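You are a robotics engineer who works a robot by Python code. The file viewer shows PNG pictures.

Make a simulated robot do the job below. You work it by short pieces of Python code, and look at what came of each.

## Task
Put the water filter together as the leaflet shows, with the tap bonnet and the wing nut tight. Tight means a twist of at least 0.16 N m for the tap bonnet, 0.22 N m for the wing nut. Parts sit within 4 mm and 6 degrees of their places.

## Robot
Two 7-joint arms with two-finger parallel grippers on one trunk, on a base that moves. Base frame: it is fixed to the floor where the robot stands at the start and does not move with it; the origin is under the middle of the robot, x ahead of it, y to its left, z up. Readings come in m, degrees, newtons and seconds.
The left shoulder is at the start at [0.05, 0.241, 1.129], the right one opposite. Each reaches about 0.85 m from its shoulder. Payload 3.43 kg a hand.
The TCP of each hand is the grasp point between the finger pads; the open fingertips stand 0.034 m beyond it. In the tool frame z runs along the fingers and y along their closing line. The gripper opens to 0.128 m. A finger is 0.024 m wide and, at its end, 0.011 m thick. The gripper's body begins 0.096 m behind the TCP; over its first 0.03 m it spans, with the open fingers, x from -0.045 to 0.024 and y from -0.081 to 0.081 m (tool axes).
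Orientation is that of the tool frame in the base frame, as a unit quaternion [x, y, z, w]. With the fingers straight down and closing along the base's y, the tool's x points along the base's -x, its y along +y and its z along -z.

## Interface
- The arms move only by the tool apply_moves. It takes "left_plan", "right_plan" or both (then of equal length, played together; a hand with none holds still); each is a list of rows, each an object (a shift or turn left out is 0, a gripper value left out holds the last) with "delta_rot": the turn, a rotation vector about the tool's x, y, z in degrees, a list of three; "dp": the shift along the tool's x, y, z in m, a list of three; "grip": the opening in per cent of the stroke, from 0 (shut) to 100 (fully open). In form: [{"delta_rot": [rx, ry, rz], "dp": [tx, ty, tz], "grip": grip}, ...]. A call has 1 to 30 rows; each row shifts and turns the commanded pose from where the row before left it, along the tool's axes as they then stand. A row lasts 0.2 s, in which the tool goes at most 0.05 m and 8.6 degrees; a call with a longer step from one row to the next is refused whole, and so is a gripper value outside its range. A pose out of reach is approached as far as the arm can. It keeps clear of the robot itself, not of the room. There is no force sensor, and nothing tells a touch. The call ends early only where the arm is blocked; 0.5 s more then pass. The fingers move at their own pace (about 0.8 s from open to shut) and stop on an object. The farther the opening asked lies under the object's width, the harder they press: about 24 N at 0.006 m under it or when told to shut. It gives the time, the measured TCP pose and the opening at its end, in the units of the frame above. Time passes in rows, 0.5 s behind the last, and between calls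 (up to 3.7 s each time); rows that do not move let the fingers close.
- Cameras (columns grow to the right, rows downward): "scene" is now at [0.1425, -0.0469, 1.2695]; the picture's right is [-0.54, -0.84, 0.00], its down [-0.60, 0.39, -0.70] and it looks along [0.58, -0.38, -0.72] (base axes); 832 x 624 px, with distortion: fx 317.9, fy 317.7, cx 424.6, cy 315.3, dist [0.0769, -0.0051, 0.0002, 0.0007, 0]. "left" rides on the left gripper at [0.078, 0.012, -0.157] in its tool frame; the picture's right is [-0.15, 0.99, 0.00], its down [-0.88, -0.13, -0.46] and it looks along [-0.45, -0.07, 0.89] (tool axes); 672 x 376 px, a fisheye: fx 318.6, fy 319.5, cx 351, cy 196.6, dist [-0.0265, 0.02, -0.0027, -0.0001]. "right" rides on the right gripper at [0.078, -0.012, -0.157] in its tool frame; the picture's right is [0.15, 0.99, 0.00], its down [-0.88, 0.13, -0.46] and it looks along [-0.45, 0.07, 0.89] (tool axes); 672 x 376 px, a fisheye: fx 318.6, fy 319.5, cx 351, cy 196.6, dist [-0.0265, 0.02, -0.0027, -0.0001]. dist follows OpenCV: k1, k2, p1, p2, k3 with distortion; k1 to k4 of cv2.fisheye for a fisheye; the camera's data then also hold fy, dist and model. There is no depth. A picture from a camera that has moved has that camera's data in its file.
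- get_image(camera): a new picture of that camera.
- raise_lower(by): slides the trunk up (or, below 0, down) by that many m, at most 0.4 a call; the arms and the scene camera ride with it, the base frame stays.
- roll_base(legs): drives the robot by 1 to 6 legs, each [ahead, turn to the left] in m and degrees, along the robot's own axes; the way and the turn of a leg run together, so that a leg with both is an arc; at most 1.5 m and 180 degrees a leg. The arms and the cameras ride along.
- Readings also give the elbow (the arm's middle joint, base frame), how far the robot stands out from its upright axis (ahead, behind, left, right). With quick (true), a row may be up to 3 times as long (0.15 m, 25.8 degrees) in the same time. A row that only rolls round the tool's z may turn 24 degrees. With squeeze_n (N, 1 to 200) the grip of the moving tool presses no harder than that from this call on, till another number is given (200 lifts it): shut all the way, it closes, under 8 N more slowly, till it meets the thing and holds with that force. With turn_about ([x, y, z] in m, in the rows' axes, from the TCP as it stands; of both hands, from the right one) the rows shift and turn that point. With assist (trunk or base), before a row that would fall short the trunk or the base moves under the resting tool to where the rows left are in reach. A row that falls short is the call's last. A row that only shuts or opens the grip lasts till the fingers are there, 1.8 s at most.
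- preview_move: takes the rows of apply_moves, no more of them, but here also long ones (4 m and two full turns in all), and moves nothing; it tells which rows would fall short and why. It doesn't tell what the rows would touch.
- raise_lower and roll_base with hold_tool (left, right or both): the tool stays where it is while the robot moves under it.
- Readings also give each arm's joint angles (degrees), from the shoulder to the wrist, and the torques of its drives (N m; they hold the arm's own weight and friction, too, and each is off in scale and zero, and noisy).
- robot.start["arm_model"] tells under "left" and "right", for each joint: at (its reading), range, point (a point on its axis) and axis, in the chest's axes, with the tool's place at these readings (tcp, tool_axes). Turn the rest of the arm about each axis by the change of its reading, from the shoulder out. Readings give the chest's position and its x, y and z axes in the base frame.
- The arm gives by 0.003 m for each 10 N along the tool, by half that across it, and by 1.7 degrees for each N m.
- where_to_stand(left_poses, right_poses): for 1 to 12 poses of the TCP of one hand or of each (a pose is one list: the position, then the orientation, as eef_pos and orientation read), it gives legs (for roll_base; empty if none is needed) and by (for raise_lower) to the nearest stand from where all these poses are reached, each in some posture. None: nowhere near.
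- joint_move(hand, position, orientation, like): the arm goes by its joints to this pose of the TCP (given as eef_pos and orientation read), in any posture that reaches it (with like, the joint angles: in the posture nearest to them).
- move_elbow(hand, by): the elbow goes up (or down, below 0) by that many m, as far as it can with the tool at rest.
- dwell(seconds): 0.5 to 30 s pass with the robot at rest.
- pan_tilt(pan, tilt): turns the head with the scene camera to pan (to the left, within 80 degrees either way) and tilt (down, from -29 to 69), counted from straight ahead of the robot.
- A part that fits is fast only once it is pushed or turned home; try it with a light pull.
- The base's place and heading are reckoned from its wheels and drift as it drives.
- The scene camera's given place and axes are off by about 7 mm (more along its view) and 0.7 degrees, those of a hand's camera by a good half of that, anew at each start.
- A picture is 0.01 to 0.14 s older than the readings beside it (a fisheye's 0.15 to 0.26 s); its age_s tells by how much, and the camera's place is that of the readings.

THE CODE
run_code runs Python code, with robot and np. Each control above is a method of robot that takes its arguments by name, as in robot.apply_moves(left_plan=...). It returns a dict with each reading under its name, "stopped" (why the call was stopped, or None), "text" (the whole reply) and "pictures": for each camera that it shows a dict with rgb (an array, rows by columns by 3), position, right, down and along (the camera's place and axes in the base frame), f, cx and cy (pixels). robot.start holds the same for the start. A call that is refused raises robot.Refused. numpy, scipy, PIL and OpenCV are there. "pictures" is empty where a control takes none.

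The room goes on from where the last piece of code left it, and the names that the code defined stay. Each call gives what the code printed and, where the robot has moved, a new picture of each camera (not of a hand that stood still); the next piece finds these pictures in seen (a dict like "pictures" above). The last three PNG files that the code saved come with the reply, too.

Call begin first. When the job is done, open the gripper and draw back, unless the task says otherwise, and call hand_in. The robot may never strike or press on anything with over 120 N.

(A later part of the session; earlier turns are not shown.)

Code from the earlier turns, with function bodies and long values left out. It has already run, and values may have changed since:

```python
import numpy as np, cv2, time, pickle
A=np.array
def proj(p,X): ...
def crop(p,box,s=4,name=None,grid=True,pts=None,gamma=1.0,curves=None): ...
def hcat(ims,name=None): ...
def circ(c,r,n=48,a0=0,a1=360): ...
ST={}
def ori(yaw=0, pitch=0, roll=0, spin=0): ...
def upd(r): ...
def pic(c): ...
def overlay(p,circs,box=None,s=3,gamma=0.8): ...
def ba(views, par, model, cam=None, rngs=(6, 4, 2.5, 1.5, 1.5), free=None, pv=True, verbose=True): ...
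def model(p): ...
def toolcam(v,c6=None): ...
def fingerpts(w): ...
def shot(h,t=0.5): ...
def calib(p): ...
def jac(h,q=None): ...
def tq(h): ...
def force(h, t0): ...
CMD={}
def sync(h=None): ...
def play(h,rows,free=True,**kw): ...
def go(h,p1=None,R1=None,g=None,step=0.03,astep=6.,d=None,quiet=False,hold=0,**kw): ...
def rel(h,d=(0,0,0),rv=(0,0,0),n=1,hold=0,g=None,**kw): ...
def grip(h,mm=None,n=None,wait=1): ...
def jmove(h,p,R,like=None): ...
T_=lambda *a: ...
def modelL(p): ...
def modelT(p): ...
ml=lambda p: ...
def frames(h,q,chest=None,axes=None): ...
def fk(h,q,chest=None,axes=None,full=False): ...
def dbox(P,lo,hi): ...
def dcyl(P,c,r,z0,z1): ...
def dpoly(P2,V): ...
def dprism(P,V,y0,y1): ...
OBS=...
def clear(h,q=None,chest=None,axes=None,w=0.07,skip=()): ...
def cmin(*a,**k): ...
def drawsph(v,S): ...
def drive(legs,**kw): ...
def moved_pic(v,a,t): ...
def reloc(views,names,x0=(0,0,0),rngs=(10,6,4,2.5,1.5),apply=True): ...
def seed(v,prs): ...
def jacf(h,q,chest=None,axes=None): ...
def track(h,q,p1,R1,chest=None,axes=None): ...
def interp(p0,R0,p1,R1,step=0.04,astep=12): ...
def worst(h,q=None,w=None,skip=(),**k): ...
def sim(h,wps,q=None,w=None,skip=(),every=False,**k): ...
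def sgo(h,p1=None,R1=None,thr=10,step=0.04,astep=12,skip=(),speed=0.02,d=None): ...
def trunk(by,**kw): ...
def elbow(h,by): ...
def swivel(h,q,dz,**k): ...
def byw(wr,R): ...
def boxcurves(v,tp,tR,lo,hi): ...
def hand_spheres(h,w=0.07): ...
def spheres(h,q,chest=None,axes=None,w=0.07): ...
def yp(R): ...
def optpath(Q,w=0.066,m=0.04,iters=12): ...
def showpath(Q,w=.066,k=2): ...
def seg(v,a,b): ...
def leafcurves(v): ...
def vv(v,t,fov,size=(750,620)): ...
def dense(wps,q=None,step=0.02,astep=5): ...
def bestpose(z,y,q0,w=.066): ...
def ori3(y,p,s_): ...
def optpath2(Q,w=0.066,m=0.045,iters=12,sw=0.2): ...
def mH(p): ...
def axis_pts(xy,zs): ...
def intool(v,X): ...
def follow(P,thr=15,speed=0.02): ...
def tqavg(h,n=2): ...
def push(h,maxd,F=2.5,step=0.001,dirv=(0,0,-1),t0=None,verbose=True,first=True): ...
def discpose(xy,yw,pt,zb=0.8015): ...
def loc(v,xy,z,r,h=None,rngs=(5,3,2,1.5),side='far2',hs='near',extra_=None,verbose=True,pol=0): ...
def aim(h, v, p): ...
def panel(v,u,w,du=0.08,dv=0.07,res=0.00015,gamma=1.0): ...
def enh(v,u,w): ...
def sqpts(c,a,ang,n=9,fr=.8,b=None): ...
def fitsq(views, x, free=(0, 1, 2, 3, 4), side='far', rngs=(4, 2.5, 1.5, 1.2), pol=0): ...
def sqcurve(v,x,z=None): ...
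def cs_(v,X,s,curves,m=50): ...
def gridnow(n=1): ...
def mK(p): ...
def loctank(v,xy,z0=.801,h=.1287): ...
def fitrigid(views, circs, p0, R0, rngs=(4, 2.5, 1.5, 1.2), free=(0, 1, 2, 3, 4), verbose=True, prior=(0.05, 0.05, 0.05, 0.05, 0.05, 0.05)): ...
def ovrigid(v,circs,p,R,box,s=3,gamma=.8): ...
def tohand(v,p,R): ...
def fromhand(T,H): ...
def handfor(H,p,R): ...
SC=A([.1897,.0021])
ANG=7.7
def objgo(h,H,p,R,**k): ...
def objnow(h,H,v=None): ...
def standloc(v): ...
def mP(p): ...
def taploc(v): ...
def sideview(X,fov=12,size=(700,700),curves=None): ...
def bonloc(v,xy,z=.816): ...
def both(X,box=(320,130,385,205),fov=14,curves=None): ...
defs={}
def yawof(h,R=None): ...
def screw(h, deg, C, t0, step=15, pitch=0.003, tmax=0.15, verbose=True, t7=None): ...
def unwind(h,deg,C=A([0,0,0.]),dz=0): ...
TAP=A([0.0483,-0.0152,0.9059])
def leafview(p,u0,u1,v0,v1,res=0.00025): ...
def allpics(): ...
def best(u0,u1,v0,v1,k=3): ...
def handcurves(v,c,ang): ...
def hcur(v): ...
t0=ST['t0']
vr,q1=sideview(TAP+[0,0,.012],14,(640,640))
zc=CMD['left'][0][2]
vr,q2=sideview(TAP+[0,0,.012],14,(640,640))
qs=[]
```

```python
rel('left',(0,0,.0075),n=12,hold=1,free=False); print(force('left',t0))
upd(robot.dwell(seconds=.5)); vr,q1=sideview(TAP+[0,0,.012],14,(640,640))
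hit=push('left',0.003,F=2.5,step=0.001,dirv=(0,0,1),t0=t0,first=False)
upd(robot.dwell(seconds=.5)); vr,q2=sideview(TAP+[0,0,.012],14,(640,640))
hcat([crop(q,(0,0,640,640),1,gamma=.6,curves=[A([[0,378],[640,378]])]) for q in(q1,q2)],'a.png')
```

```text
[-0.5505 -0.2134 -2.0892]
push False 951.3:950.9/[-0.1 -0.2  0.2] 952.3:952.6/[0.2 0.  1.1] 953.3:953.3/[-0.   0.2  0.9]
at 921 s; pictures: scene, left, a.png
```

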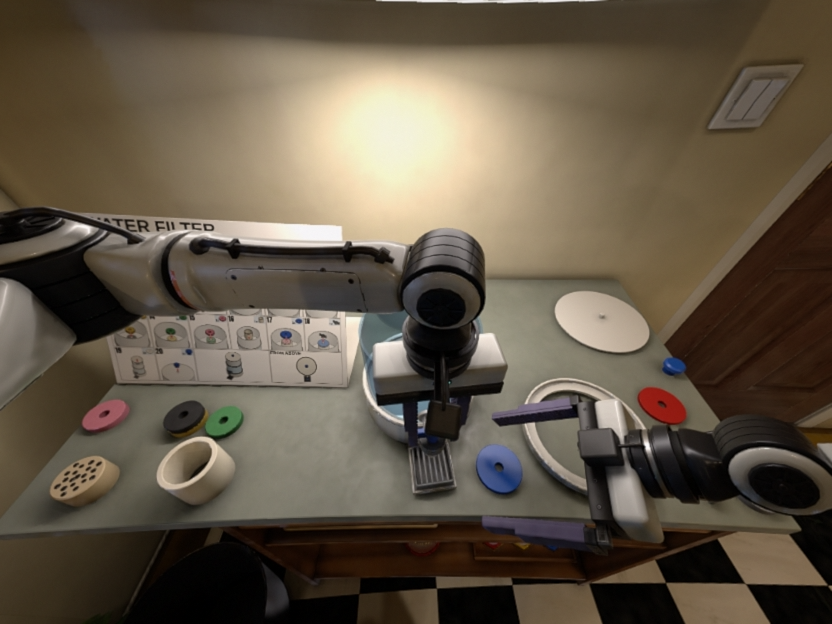

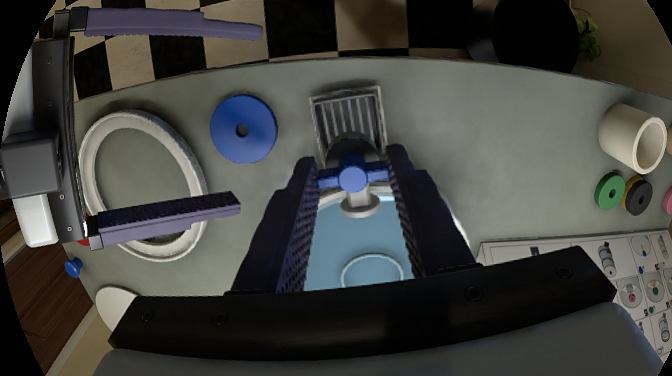

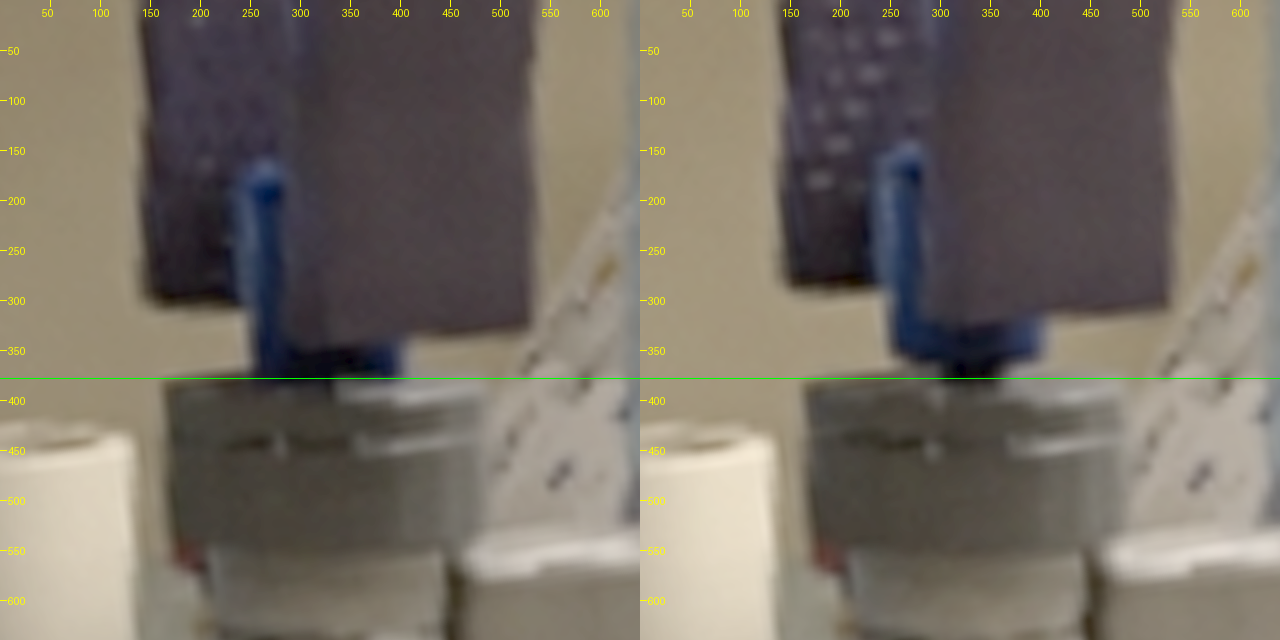

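```python
hit=push('left',0.004,F=1.5,step=0.001,t0=t0,first=False)
grip('left',56)
go('left',d=(0,0,.04),step=.006,hold=1)
v=shot('left'); vr,q=sideview(TAP+[0,0,.012],14,(640,640))
b=bonloc(v,TAP[:2],z=.9095)
hcat([cs_(v,TAP+[0,0,.01],6,handcurves(v,[b[0],b[1],.9315],ANG+90),m=53),crop(q,(0,0,640,640),1,gamma=.7)],'a.png')
```

```text
push True 952.3:952.6/[-1.4 -0.1 -1.2] 951.3:950.0/[-0.6 -0.1 -1.3] 950.3:950.0/[-0.5 -0.2 -2.1]
left width 0.0562
left at [ 0.0477 -0.0165  0.9897] err [-0.  -2.2 -0.6] [ 0.1  0.2 -0.1] w 0.0562 q [ 87  11 -82 108  89 -98 105]
loc [ 49.4 -16. ] shift [ 1.1 -0.8] n 21 res 0.76
at 926 s; pictures: scene, left, a.png
```

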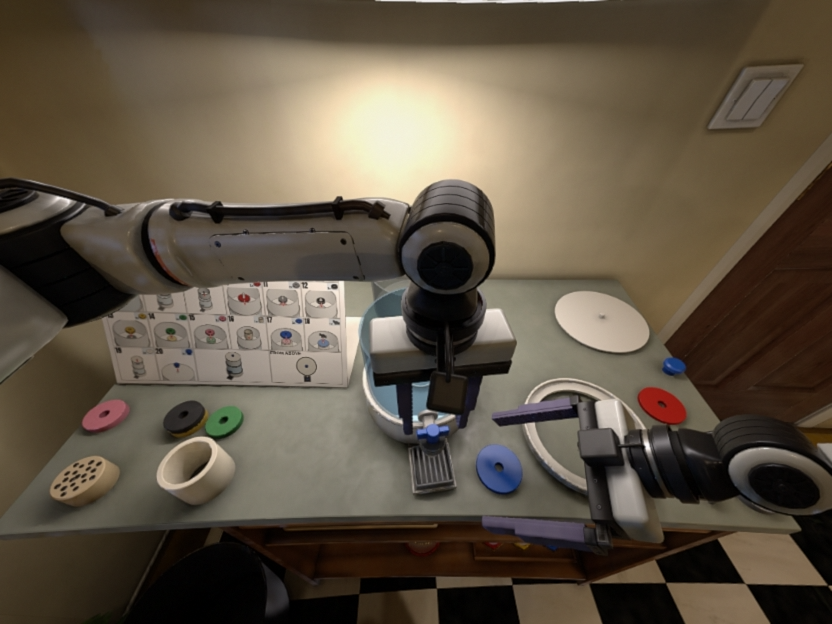

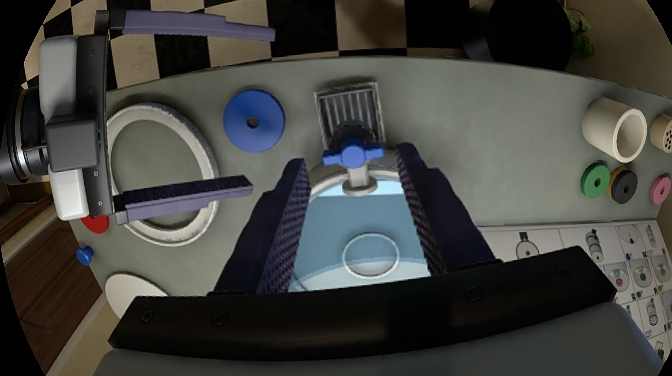

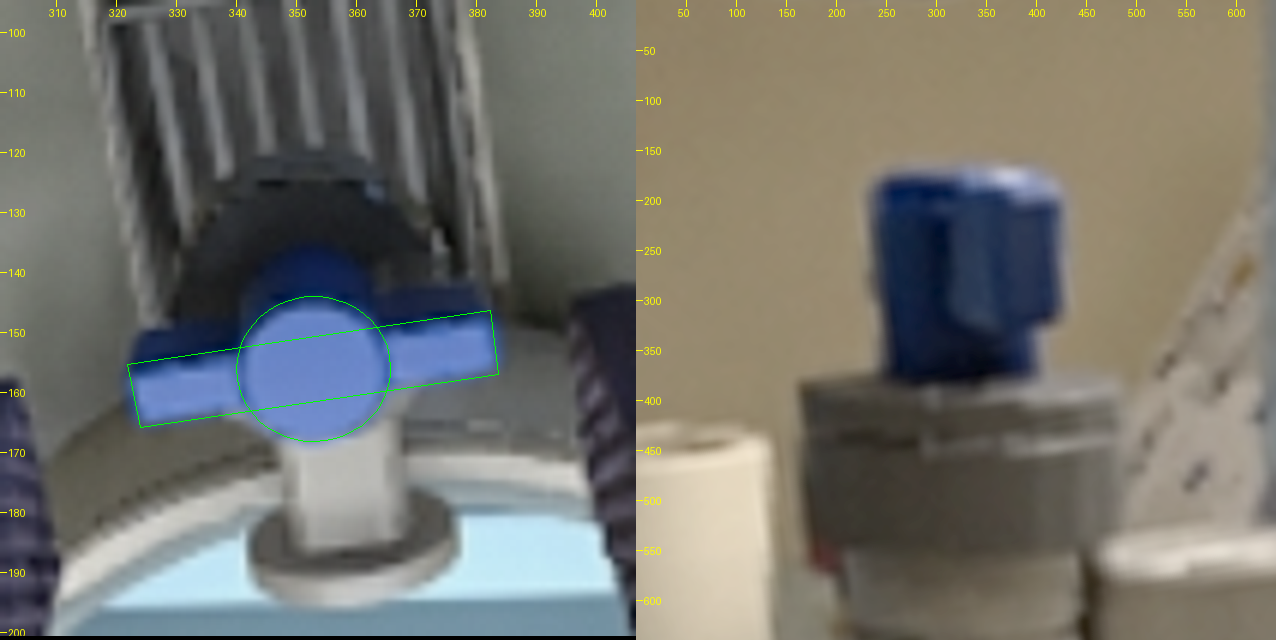

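```python
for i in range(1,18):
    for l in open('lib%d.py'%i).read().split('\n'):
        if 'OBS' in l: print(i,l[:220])
print(defs['spheres'][1])
for k in defs:
    if k.startswith('sd') or k in('dcyl','dbox','cyl','box'): print(defs[k][1])
print([OBS['tank'](A([p])) for p in [(SC[0],SC[1],.9),(SC[0],SC[1],1.0),(TAP[0],TAP[1],.95),(SC[0]+.1,SC[1],.9)]])
```

```text
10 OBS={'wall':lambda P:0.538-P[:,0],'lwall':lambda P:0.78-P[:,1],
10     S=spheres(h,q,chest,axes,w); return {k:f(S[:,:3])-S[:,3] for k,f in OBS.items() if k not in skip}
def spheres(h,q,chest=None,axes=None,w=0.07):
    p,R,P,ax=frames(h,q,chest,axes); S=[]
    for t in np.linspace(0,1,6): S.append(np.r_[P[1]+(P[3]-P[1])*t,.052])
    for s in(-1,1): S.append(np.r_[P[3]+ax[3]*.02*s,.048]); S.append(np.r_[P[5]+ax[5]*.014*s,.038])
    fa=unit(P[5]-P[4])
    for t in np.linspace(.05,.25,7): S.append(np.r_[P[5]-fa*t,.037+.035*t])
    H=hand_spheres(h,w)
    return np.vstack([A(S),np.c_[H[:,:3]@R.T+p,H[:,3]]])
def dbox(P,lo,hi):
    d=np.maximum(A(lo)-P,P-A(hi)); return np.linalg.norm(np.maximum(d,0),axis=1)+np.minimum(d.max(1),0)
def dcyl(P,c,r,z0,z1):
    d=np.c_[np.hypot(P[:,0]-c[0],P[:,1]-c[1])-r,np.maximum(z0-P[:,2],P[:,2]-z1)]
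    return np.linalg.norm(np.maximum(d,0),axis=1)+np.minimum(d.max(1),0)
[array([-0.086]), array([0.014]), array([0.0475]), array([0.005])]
at 926 s; pictures: none, as the robot has not moved
```

```python
src='''
def dtube(P,c,r0,r1,z0,z1):
    rr=np.hypot(P[:,0]-c[0],P[:,1]-c[1]); d=np.c_[np.maximum(rr-r1,r0-rr),np.maximum(z0-P[:,2],P[:,2]-z1)]
    return np.linalg.norm(np.maximum(d,0),axis=1)+np.minimum(d.max(1),0)
TOP={'z':.986}
OBS['tank']=lambda P:np.minimum(dtube(P,SC,.090,.096,.8,TOP['z']),dcyl(P,SC,.103,.8,.864))
OBS['tap']=lambda P:np.minimum(dcyl(P,TAP,.023,.86,.933),dbox(P,(.05,-.025,.87),(.1,0.0,.905)))
'''
open('lib19.py','w').write(src); exec(src)
STN=A([0.0356,0.4809,.833])
sgo('left',(0.03,0.05,1.0),ori(0))
sgo('left',(0.03,0.3,0.97),ori(0),speed=.03)
grip('left',75)
sgo('left',(STN[0],STN[1],0.895),ori(0),speed=.03)
v=shot('left'); s1=v
b=loc(v,STN[:2],.833,.0275,side='far2')
cs_(v,STN,7,[proj(v,circ([b[0],b[1],.833],.0275)),proj(v,circ([b[0],b[1],.801],.0275))],m=62).save('a.png')
```

```text
left at [0.0291 0.0513 1.0001] min (27, 'tap', 53) end (36, 'tap', 53) q [ 87  24 -80 121  92 -99  98] el [0.05 0.35 1.19]
left at [0.0293 0.3004 0.9694] min (49, 'tap', 53) end (69, 'sleeve', 58) q [ 79  77 -78 134  89 -93  57] el [-0.15  0.54  1.19]
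left width 0.075
left at [0.0349 0.481  0.8958] min (25, 'sleeve', 53) end (69, 'sleeve', 53) q [ 68  95 -83 113  86 -75  18] el [-0.25  0.55  1.21]
loc [ 37.  481.1] shift [1.4 0.2] n 29 res 0.23
at 939 s; pictures: scene, left, a.png
```

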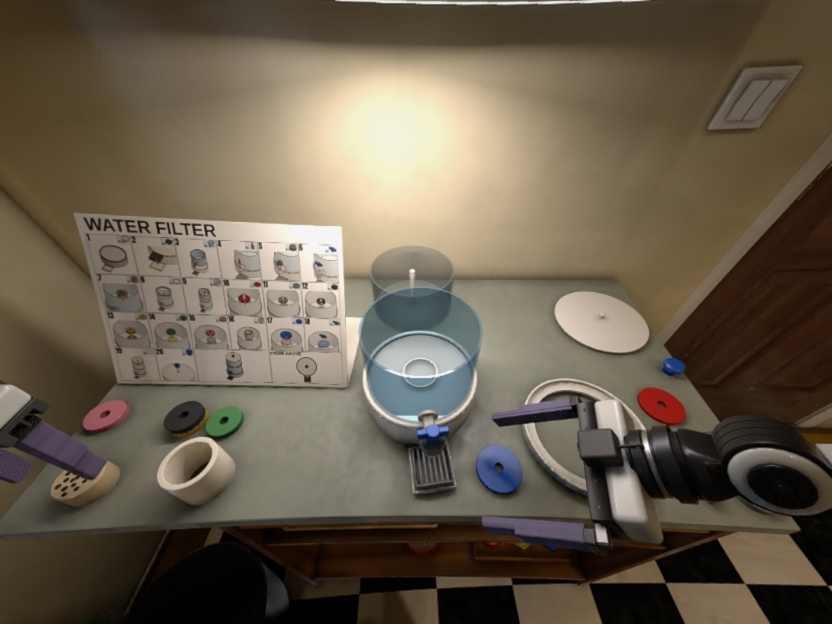

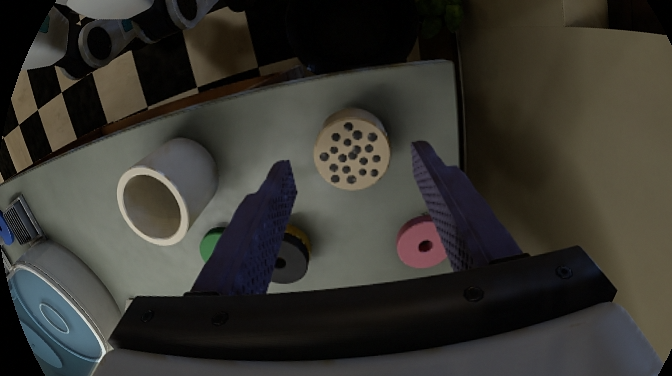

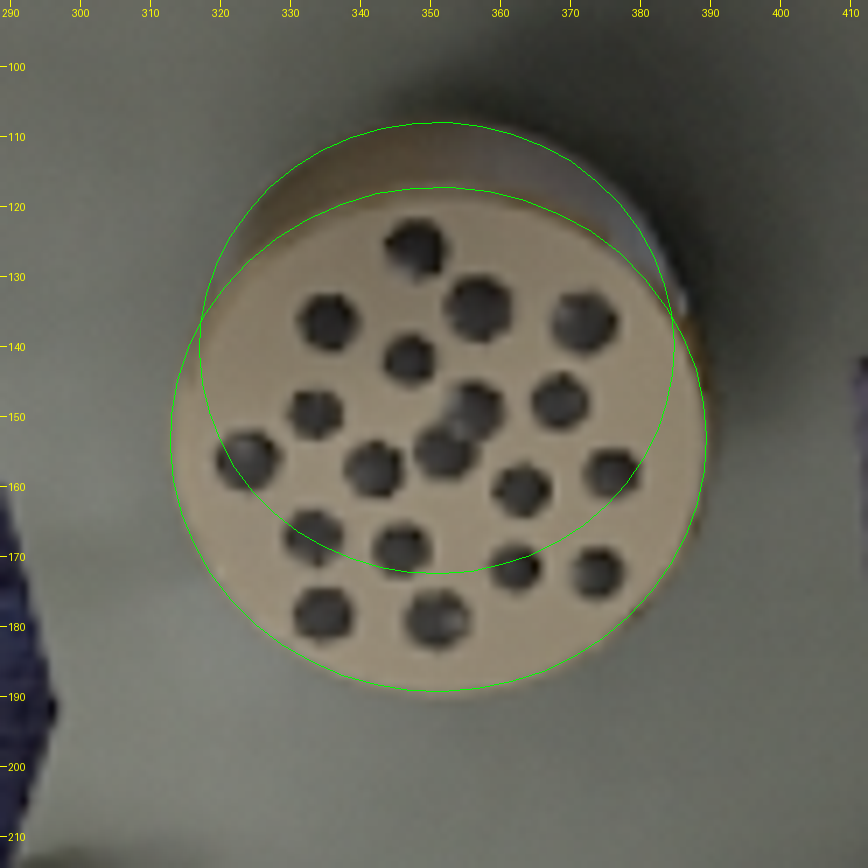

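```python
go('left',aim('left',v,(b[0],b[1],0.849)),step=.008,hold=1)
v=shot('left'); b=loc(v,b,.833,.0275,side='far2'); print(intool(v,[b[0],b[1],.833])*1000)
grip('left',0,n=18)
v=shot('left'); b=loc(v,b,.833,.0275,side='far2'); SIN=intool(v,[b[0],b[1],.833]); print(SIN*1000); sp=v
im1=cs_(v,[b[0],b[1],.833],5,[proj(v,circ([b[0],b[1],.833],.0275)),proj(v,circ([b[0],b[1],.801],.0275))],m=66)
go('left',d=(0,0,.03),step=.008)
sgo('left',(0.04,0.46,0.97))
v=shot('left'); c=v['tcp'][0]+v['tcp'][1]@SIN
hcat([im1,cs_(v,c,5,[proj(v,circ(c,.0275)),proj(v,circ(c-[0,0,.032],.0275))],m=66)],'a.png')
sim('left',[((0.08,0.25,1.05),ori(0)),((SC[0],SC[1],1.05),ori(0)),((SC[0],SC[1],0.91),ori(0))])
```

```text
left at [0.038  0.4798 0.8512] err [ 0.8 -0.9  2. ] [ 0.  -0.2 -0.1] w 0.075 q [ 64  92 -86 110  83 -68  19]
loc [ 37.5 480.2] shift [ 0.6 -0.9] n 31 res 0.21
[ 1.6155  0.202  18.3317]
left width 0.0542
loc [ 37.  480.6] shift [-0.6  0.4] n 20 res 0.18
[ 2.6926 -0.3231 15.9305]
left at [0.0395 0.4801 0.8798] err [ 2.  -0.3 -0. ] [ 0.  -0.1 -0. ] w 0.0541 q [ 65  94 -83 112  84 -73  19]
left at [0.04   0.4601 0.9722] min (76, 'sleeve', 53) end (97, 'sleeve', 53) q [ 72  95 -72 117  91 -89  22] el [-0.25  0.55  1.21]
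sim [0.08 0.25 1.05] min (91, 'sleeve', 53) end (139, 'tank', 53) err 0 [  84.   58.  -66.  122.   98. -107.   64.] el [-0.06  0.5   1.19]
sim [0.19  0.002 1.05 ] min (29, 'tank', 53) end (59, 'tank', 58) err 0 [  90.    8.  -75.   78.   87. -105.   70.] el [0.07 0.27 1.21]
sim [0.19  0.002 0.91 ] min (11, 'tank', 53) end (11, 'tank', 53) err 0 [ 77.   9. -83.  79.  77. -92.  69.] el [0.06 0.27 1.14]
at 947 s; pictures: scene, left, a.png
```

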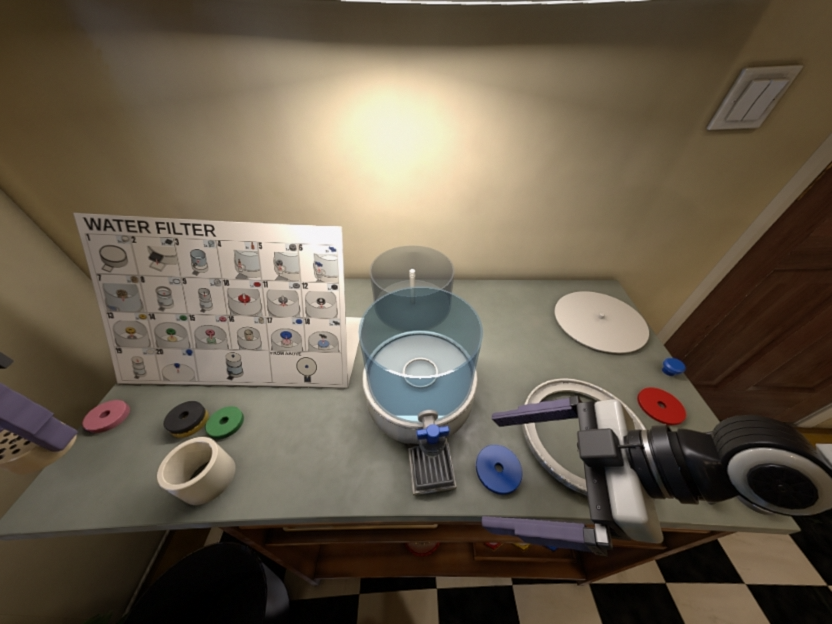

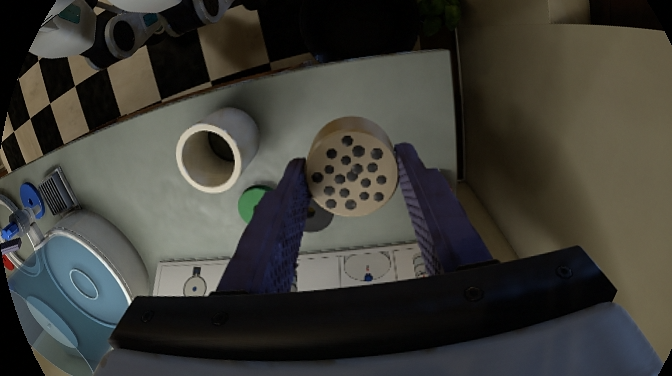

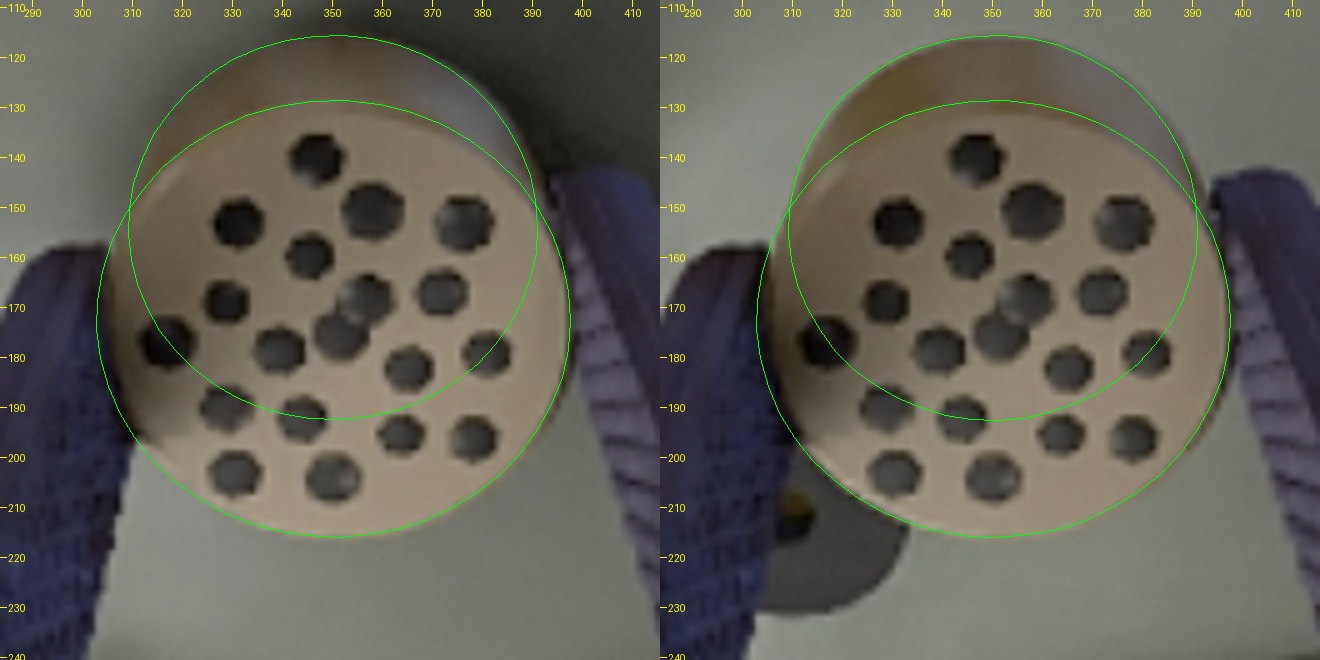

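```python
SIN=A([0.0018,0.0001,0.017]); SB=SIN+[0,0,.032]
sim('right',[((0.04,-0.16,0.91),ori(78,45)),((0.17,-0.14,0.905),ori(82,45))])
sgo('right',(0.04,-0.16,0.91),ori(78,45)); sgo('right',(0.17,-0.14,0.905),ori(82,45))
sgo('left',(0.08,0.25,1.058),ori(0),speed=.03)
sgo('left',(SC[0]+.002,SC[1],1.058),ori(0))
sgo('left',(SC[0]+.002,SC[1],0.96),ori(0))
v=shot('left'); vr,q=sideview((SC[0],SC[1],.885),24,(640,640))
cv_=lambda v:[proj(v,circ([SC[0],SC[1],.8637],.0315))]
hcat([cs_(v,[SC[0],SC[1],.88],5,cv_(v),m=66),crop(q,(0,0,640,640),1,gamma=.7,curves=cv_(q))],'a.png')
```

```text
sim [ 0.04 -0.16  0.91] min (53, 'tank', 53) end (69, 'tank', 53) err 0 [ 60.  81. -87. 131.  99. -35. -44.] el [-0.18 -0.54  1.17]
sim [ 0.17  -0.14   0.905] min (34, 'tank', 53) end (36, 'tank', 58) err 0 [ 65.  59. -82. 102. 111. -48. -56.] el [-0.08 -0.49  1.13]
right at [ 0.0399 -0.1606  0.9106] min (56, 'tank', 53) end (69, 'tank', 53) q [ 59  81 -86 131  99 -35 -44] el [-0.18 -0.54  1.17]
right at [ 0.1708 -0.1395  0.9034] min (30, 'tank', 53) end (33, 'tank', 58) q [ 65  58 -81 101 111 -48 -56] el [-0.08 -0.49  1.13]
left at [0.0775 0.2481 1.0566] min (92, 'sleeve', 53) end (140, 'tank', 53) q [  87   59  -68  122   99 -107   64] el [-0.07  0.5   1.2 ]
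left at [0.1891 0.0012 1.0596] min (33, 'tank', 53) end (63, 'shelf', 7) q [  97    9  -83   77   95 -100   69] el [0.07 0.27 1.24]
left at [0.1912 0.0006 0.9607] min (38, 'tank', 52) end (38, 'tank', 52) q [ 88  10 -89  79  88 -91  70] el [0.07 0.28 1.19]
at 966 s; pictures: scene, right, left, a.png
```

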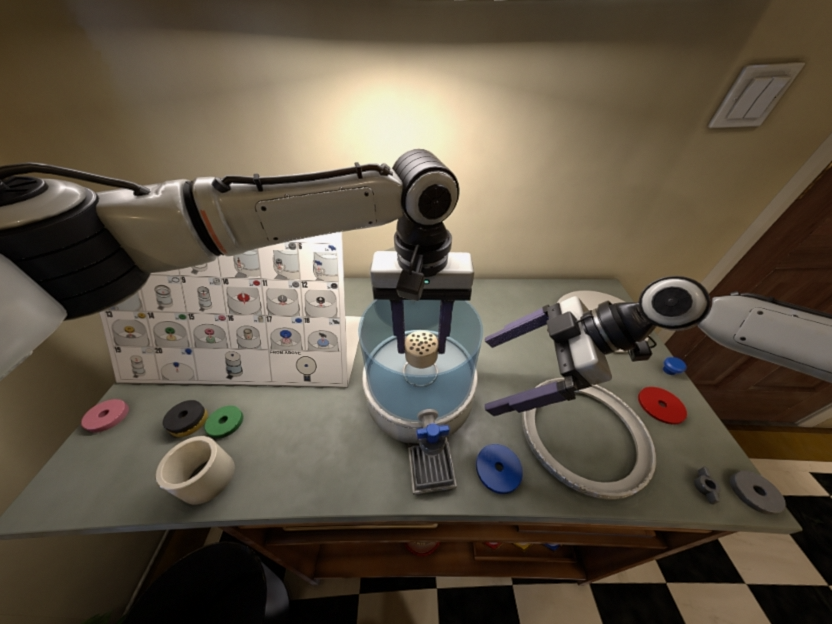

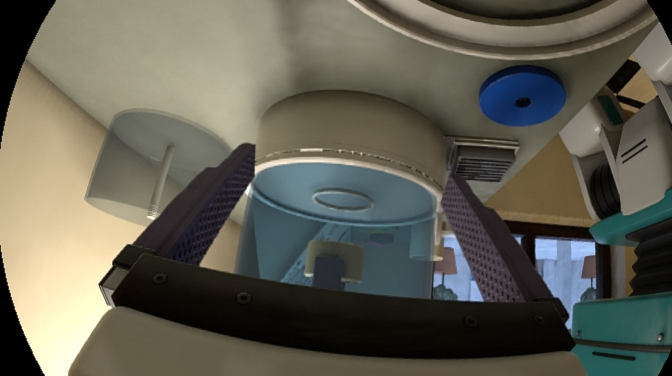

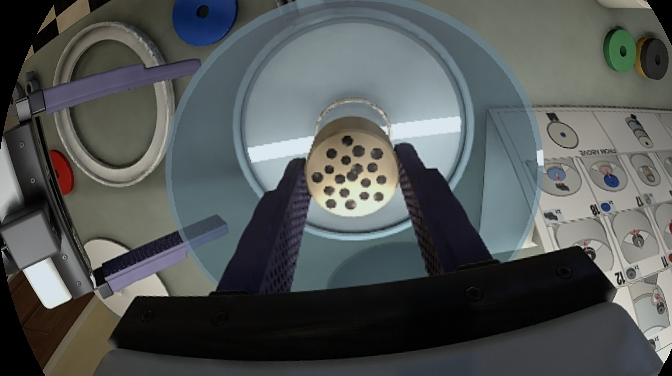

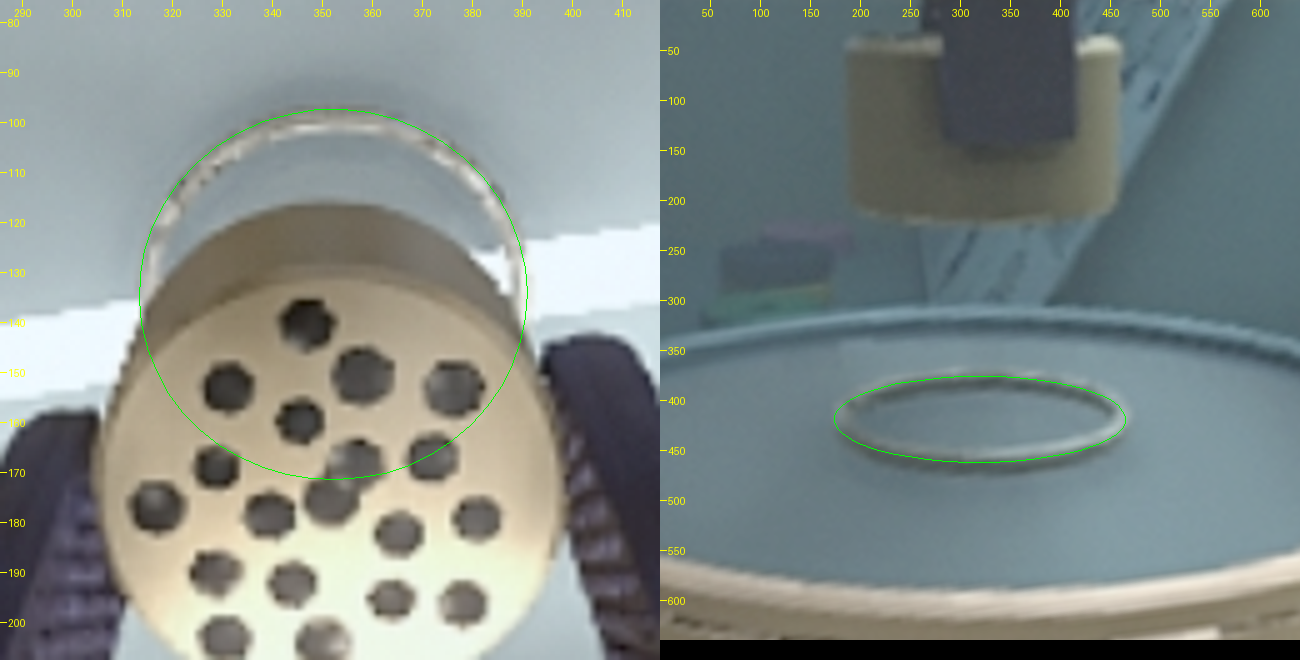

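```python
c=A([SC[0]+.0003,SC[1]+.0003,.8637+.006])
go('left',aim('left',v,c-v['tcp'][1]@SB),step=.008,hold=1)
def look7():
    v=shot('left'); vr,q=sideview((SC[0],SC[1],.875),16,(640,640))
    hcat([cs_(v,[SC[0],SC[1],.88],5,cv_(v),m=66),crop(q,(0,0,640,640),1,gamma=.7,curves=cv_(q))],'a.png'); return v
v=look7(); print((v['tcp'][0]+v['tcp'][1]@SB-c)*1000)
```

```text
left at [0.1921 0.0011 0.9196] err [ 1. -2. -0.] [-0.1 -0.1  0.1] w 0.0541 q [ 84  10 -91  79  85 -88  69]
[ 1.349  -0.3722  0.8955]
at 968 s; pictures: scene, left, a.png
```

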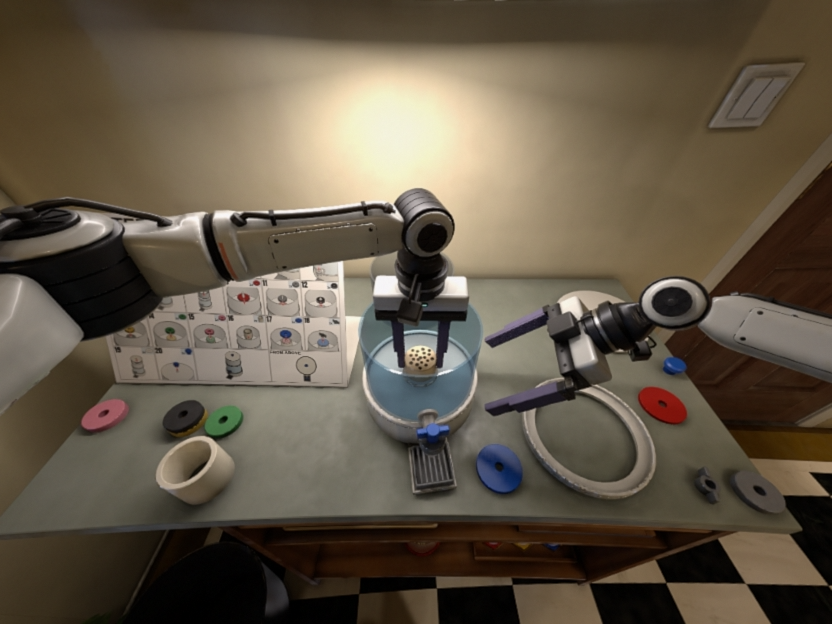

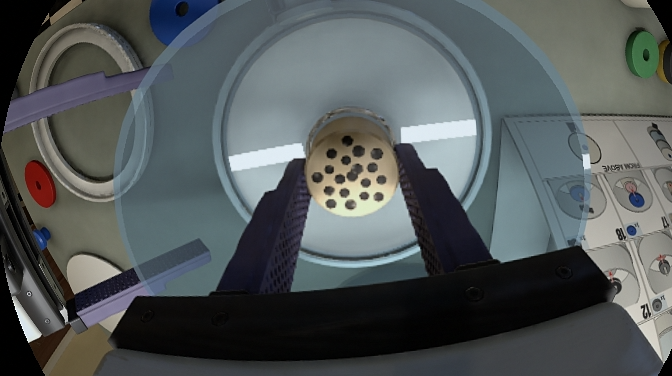

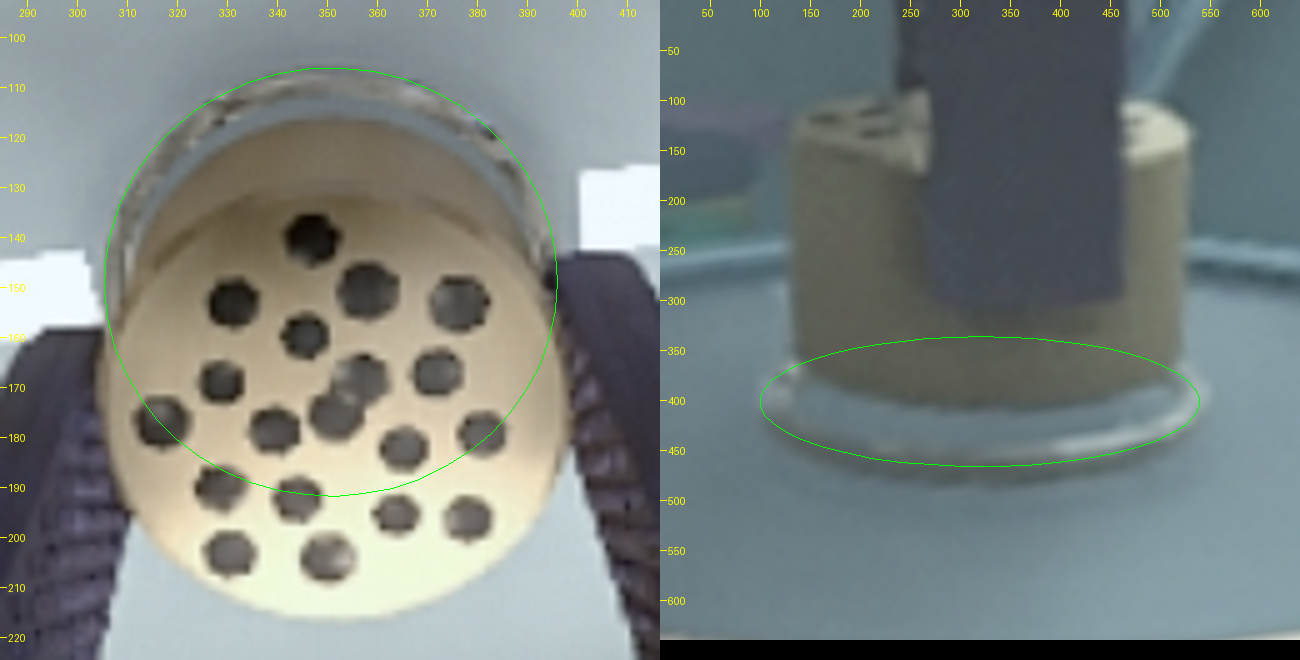

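```python
rel('left',(-0.0006,-0.0004,0),free=False)
hit=push('left',0.016,F=3); t0=ST['t0']
v=look7(); print((v['tcp'][0]+v['tcp'][1]@SB)*1000)
```

```text
push True 915.6:915.6/[ 0.6  0.1 -1.5] 914.6:913.5/[ 0.2  0.  -0.8] 913.6:914.5/[ 0.2  0.1 -0.7] 912.6:911.5/[ 0.5 -0.  -1. ] 911.6:911.0/[ 0.1  0.  -0.9] 910.6:911.4/[ 0.   0.4 -1.5] 909.6:911.4/[ 0.3  0.1 -3.7]
[189.6104   0.4814 860.7307]
at 975 s; pictures: scene, left, a.png
```

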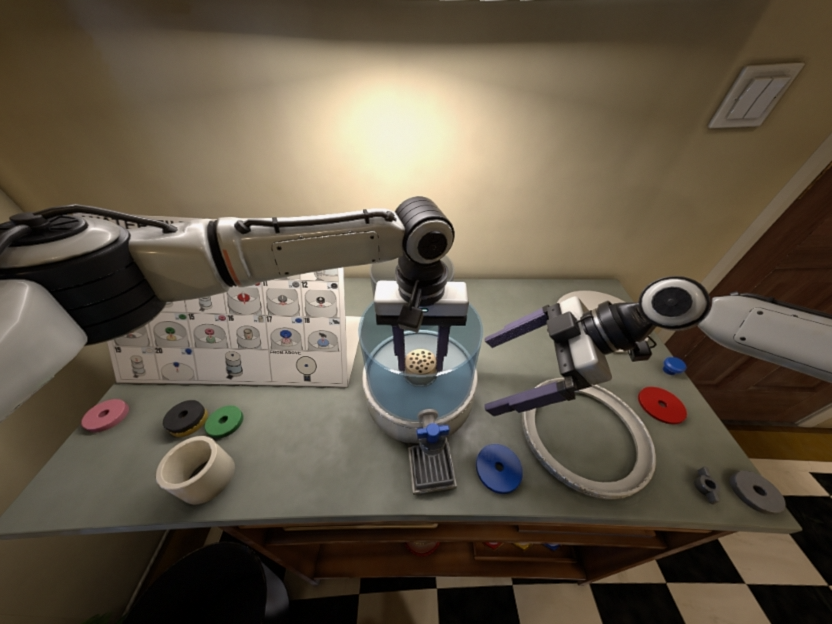

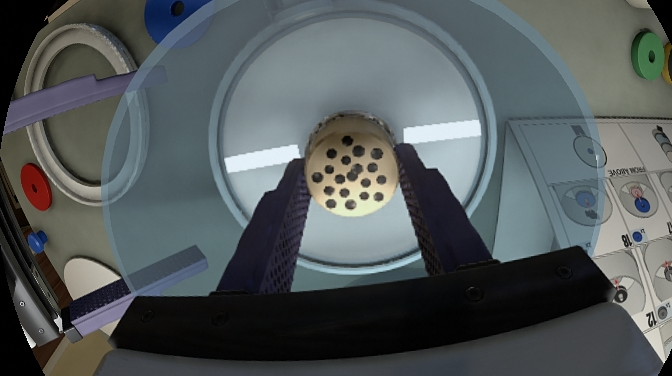

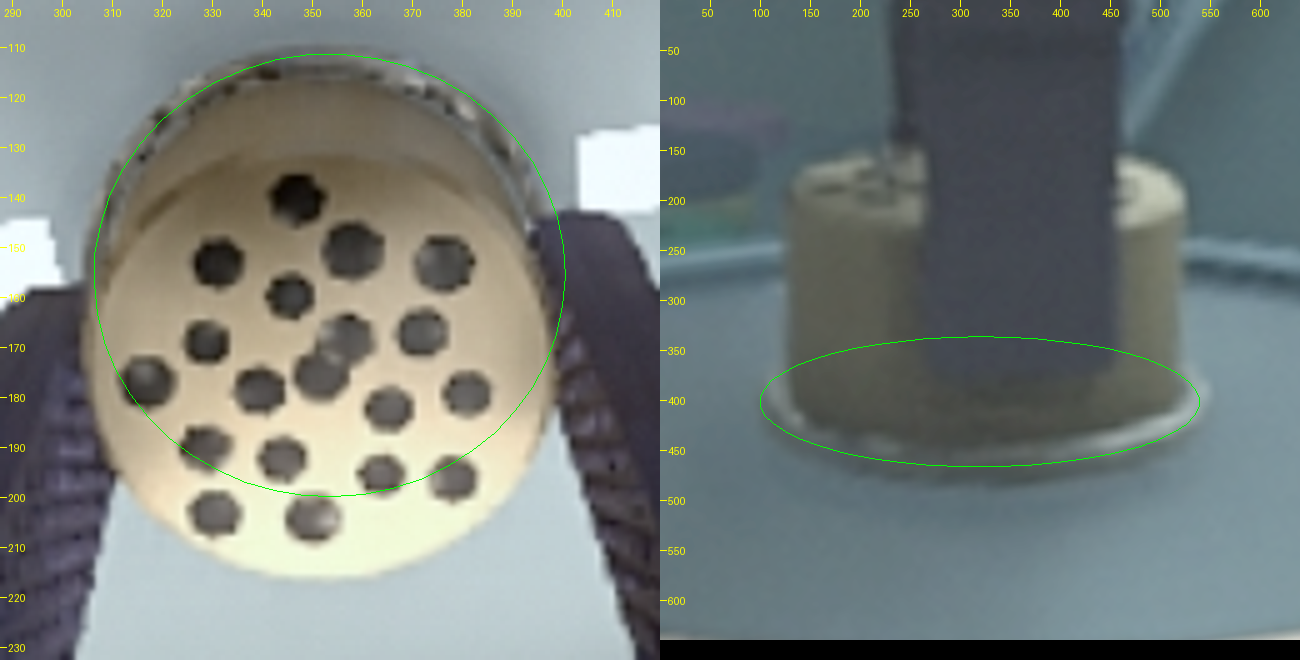

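```python
rel('left',(0,0,.001),free=False)
grip('left',68)
go('left',d=(0,0,.04),step=.008,hold=1)
v=look7()
sgo('left',(SC[0],SC[1],1.045),ori(0))
sgo('left',(0.10,0.12,1.045),ori(0))
vs=pic('scene'); crop(vs,(340,230,780,530),4,'b.png')
```

```text
left width 0.0683
left at [0.1915 0.0019 0.9503] err [ 0.8 -0.2 -0.3] [0.2 0.2 0.1] w 0.0683 q [ 87  10 -89  79  87 -90  69]
left at [0.1903 0.0015 1.0461] min (33, 'tank', 52) end (50, 'tank', 53) q [ 96   9 -84  78  94 -98  69] el [0.07 0.27 1.24]
left at [0.098  0.1203 1.0441] min (24, 'tank', 53) end (32, 'tank', 53) q [ 94  36 -81 114  98 -99  79] el [0.02 0.41 1.23]
at 986 s; pictures: scene, left, a.png, b.png
```

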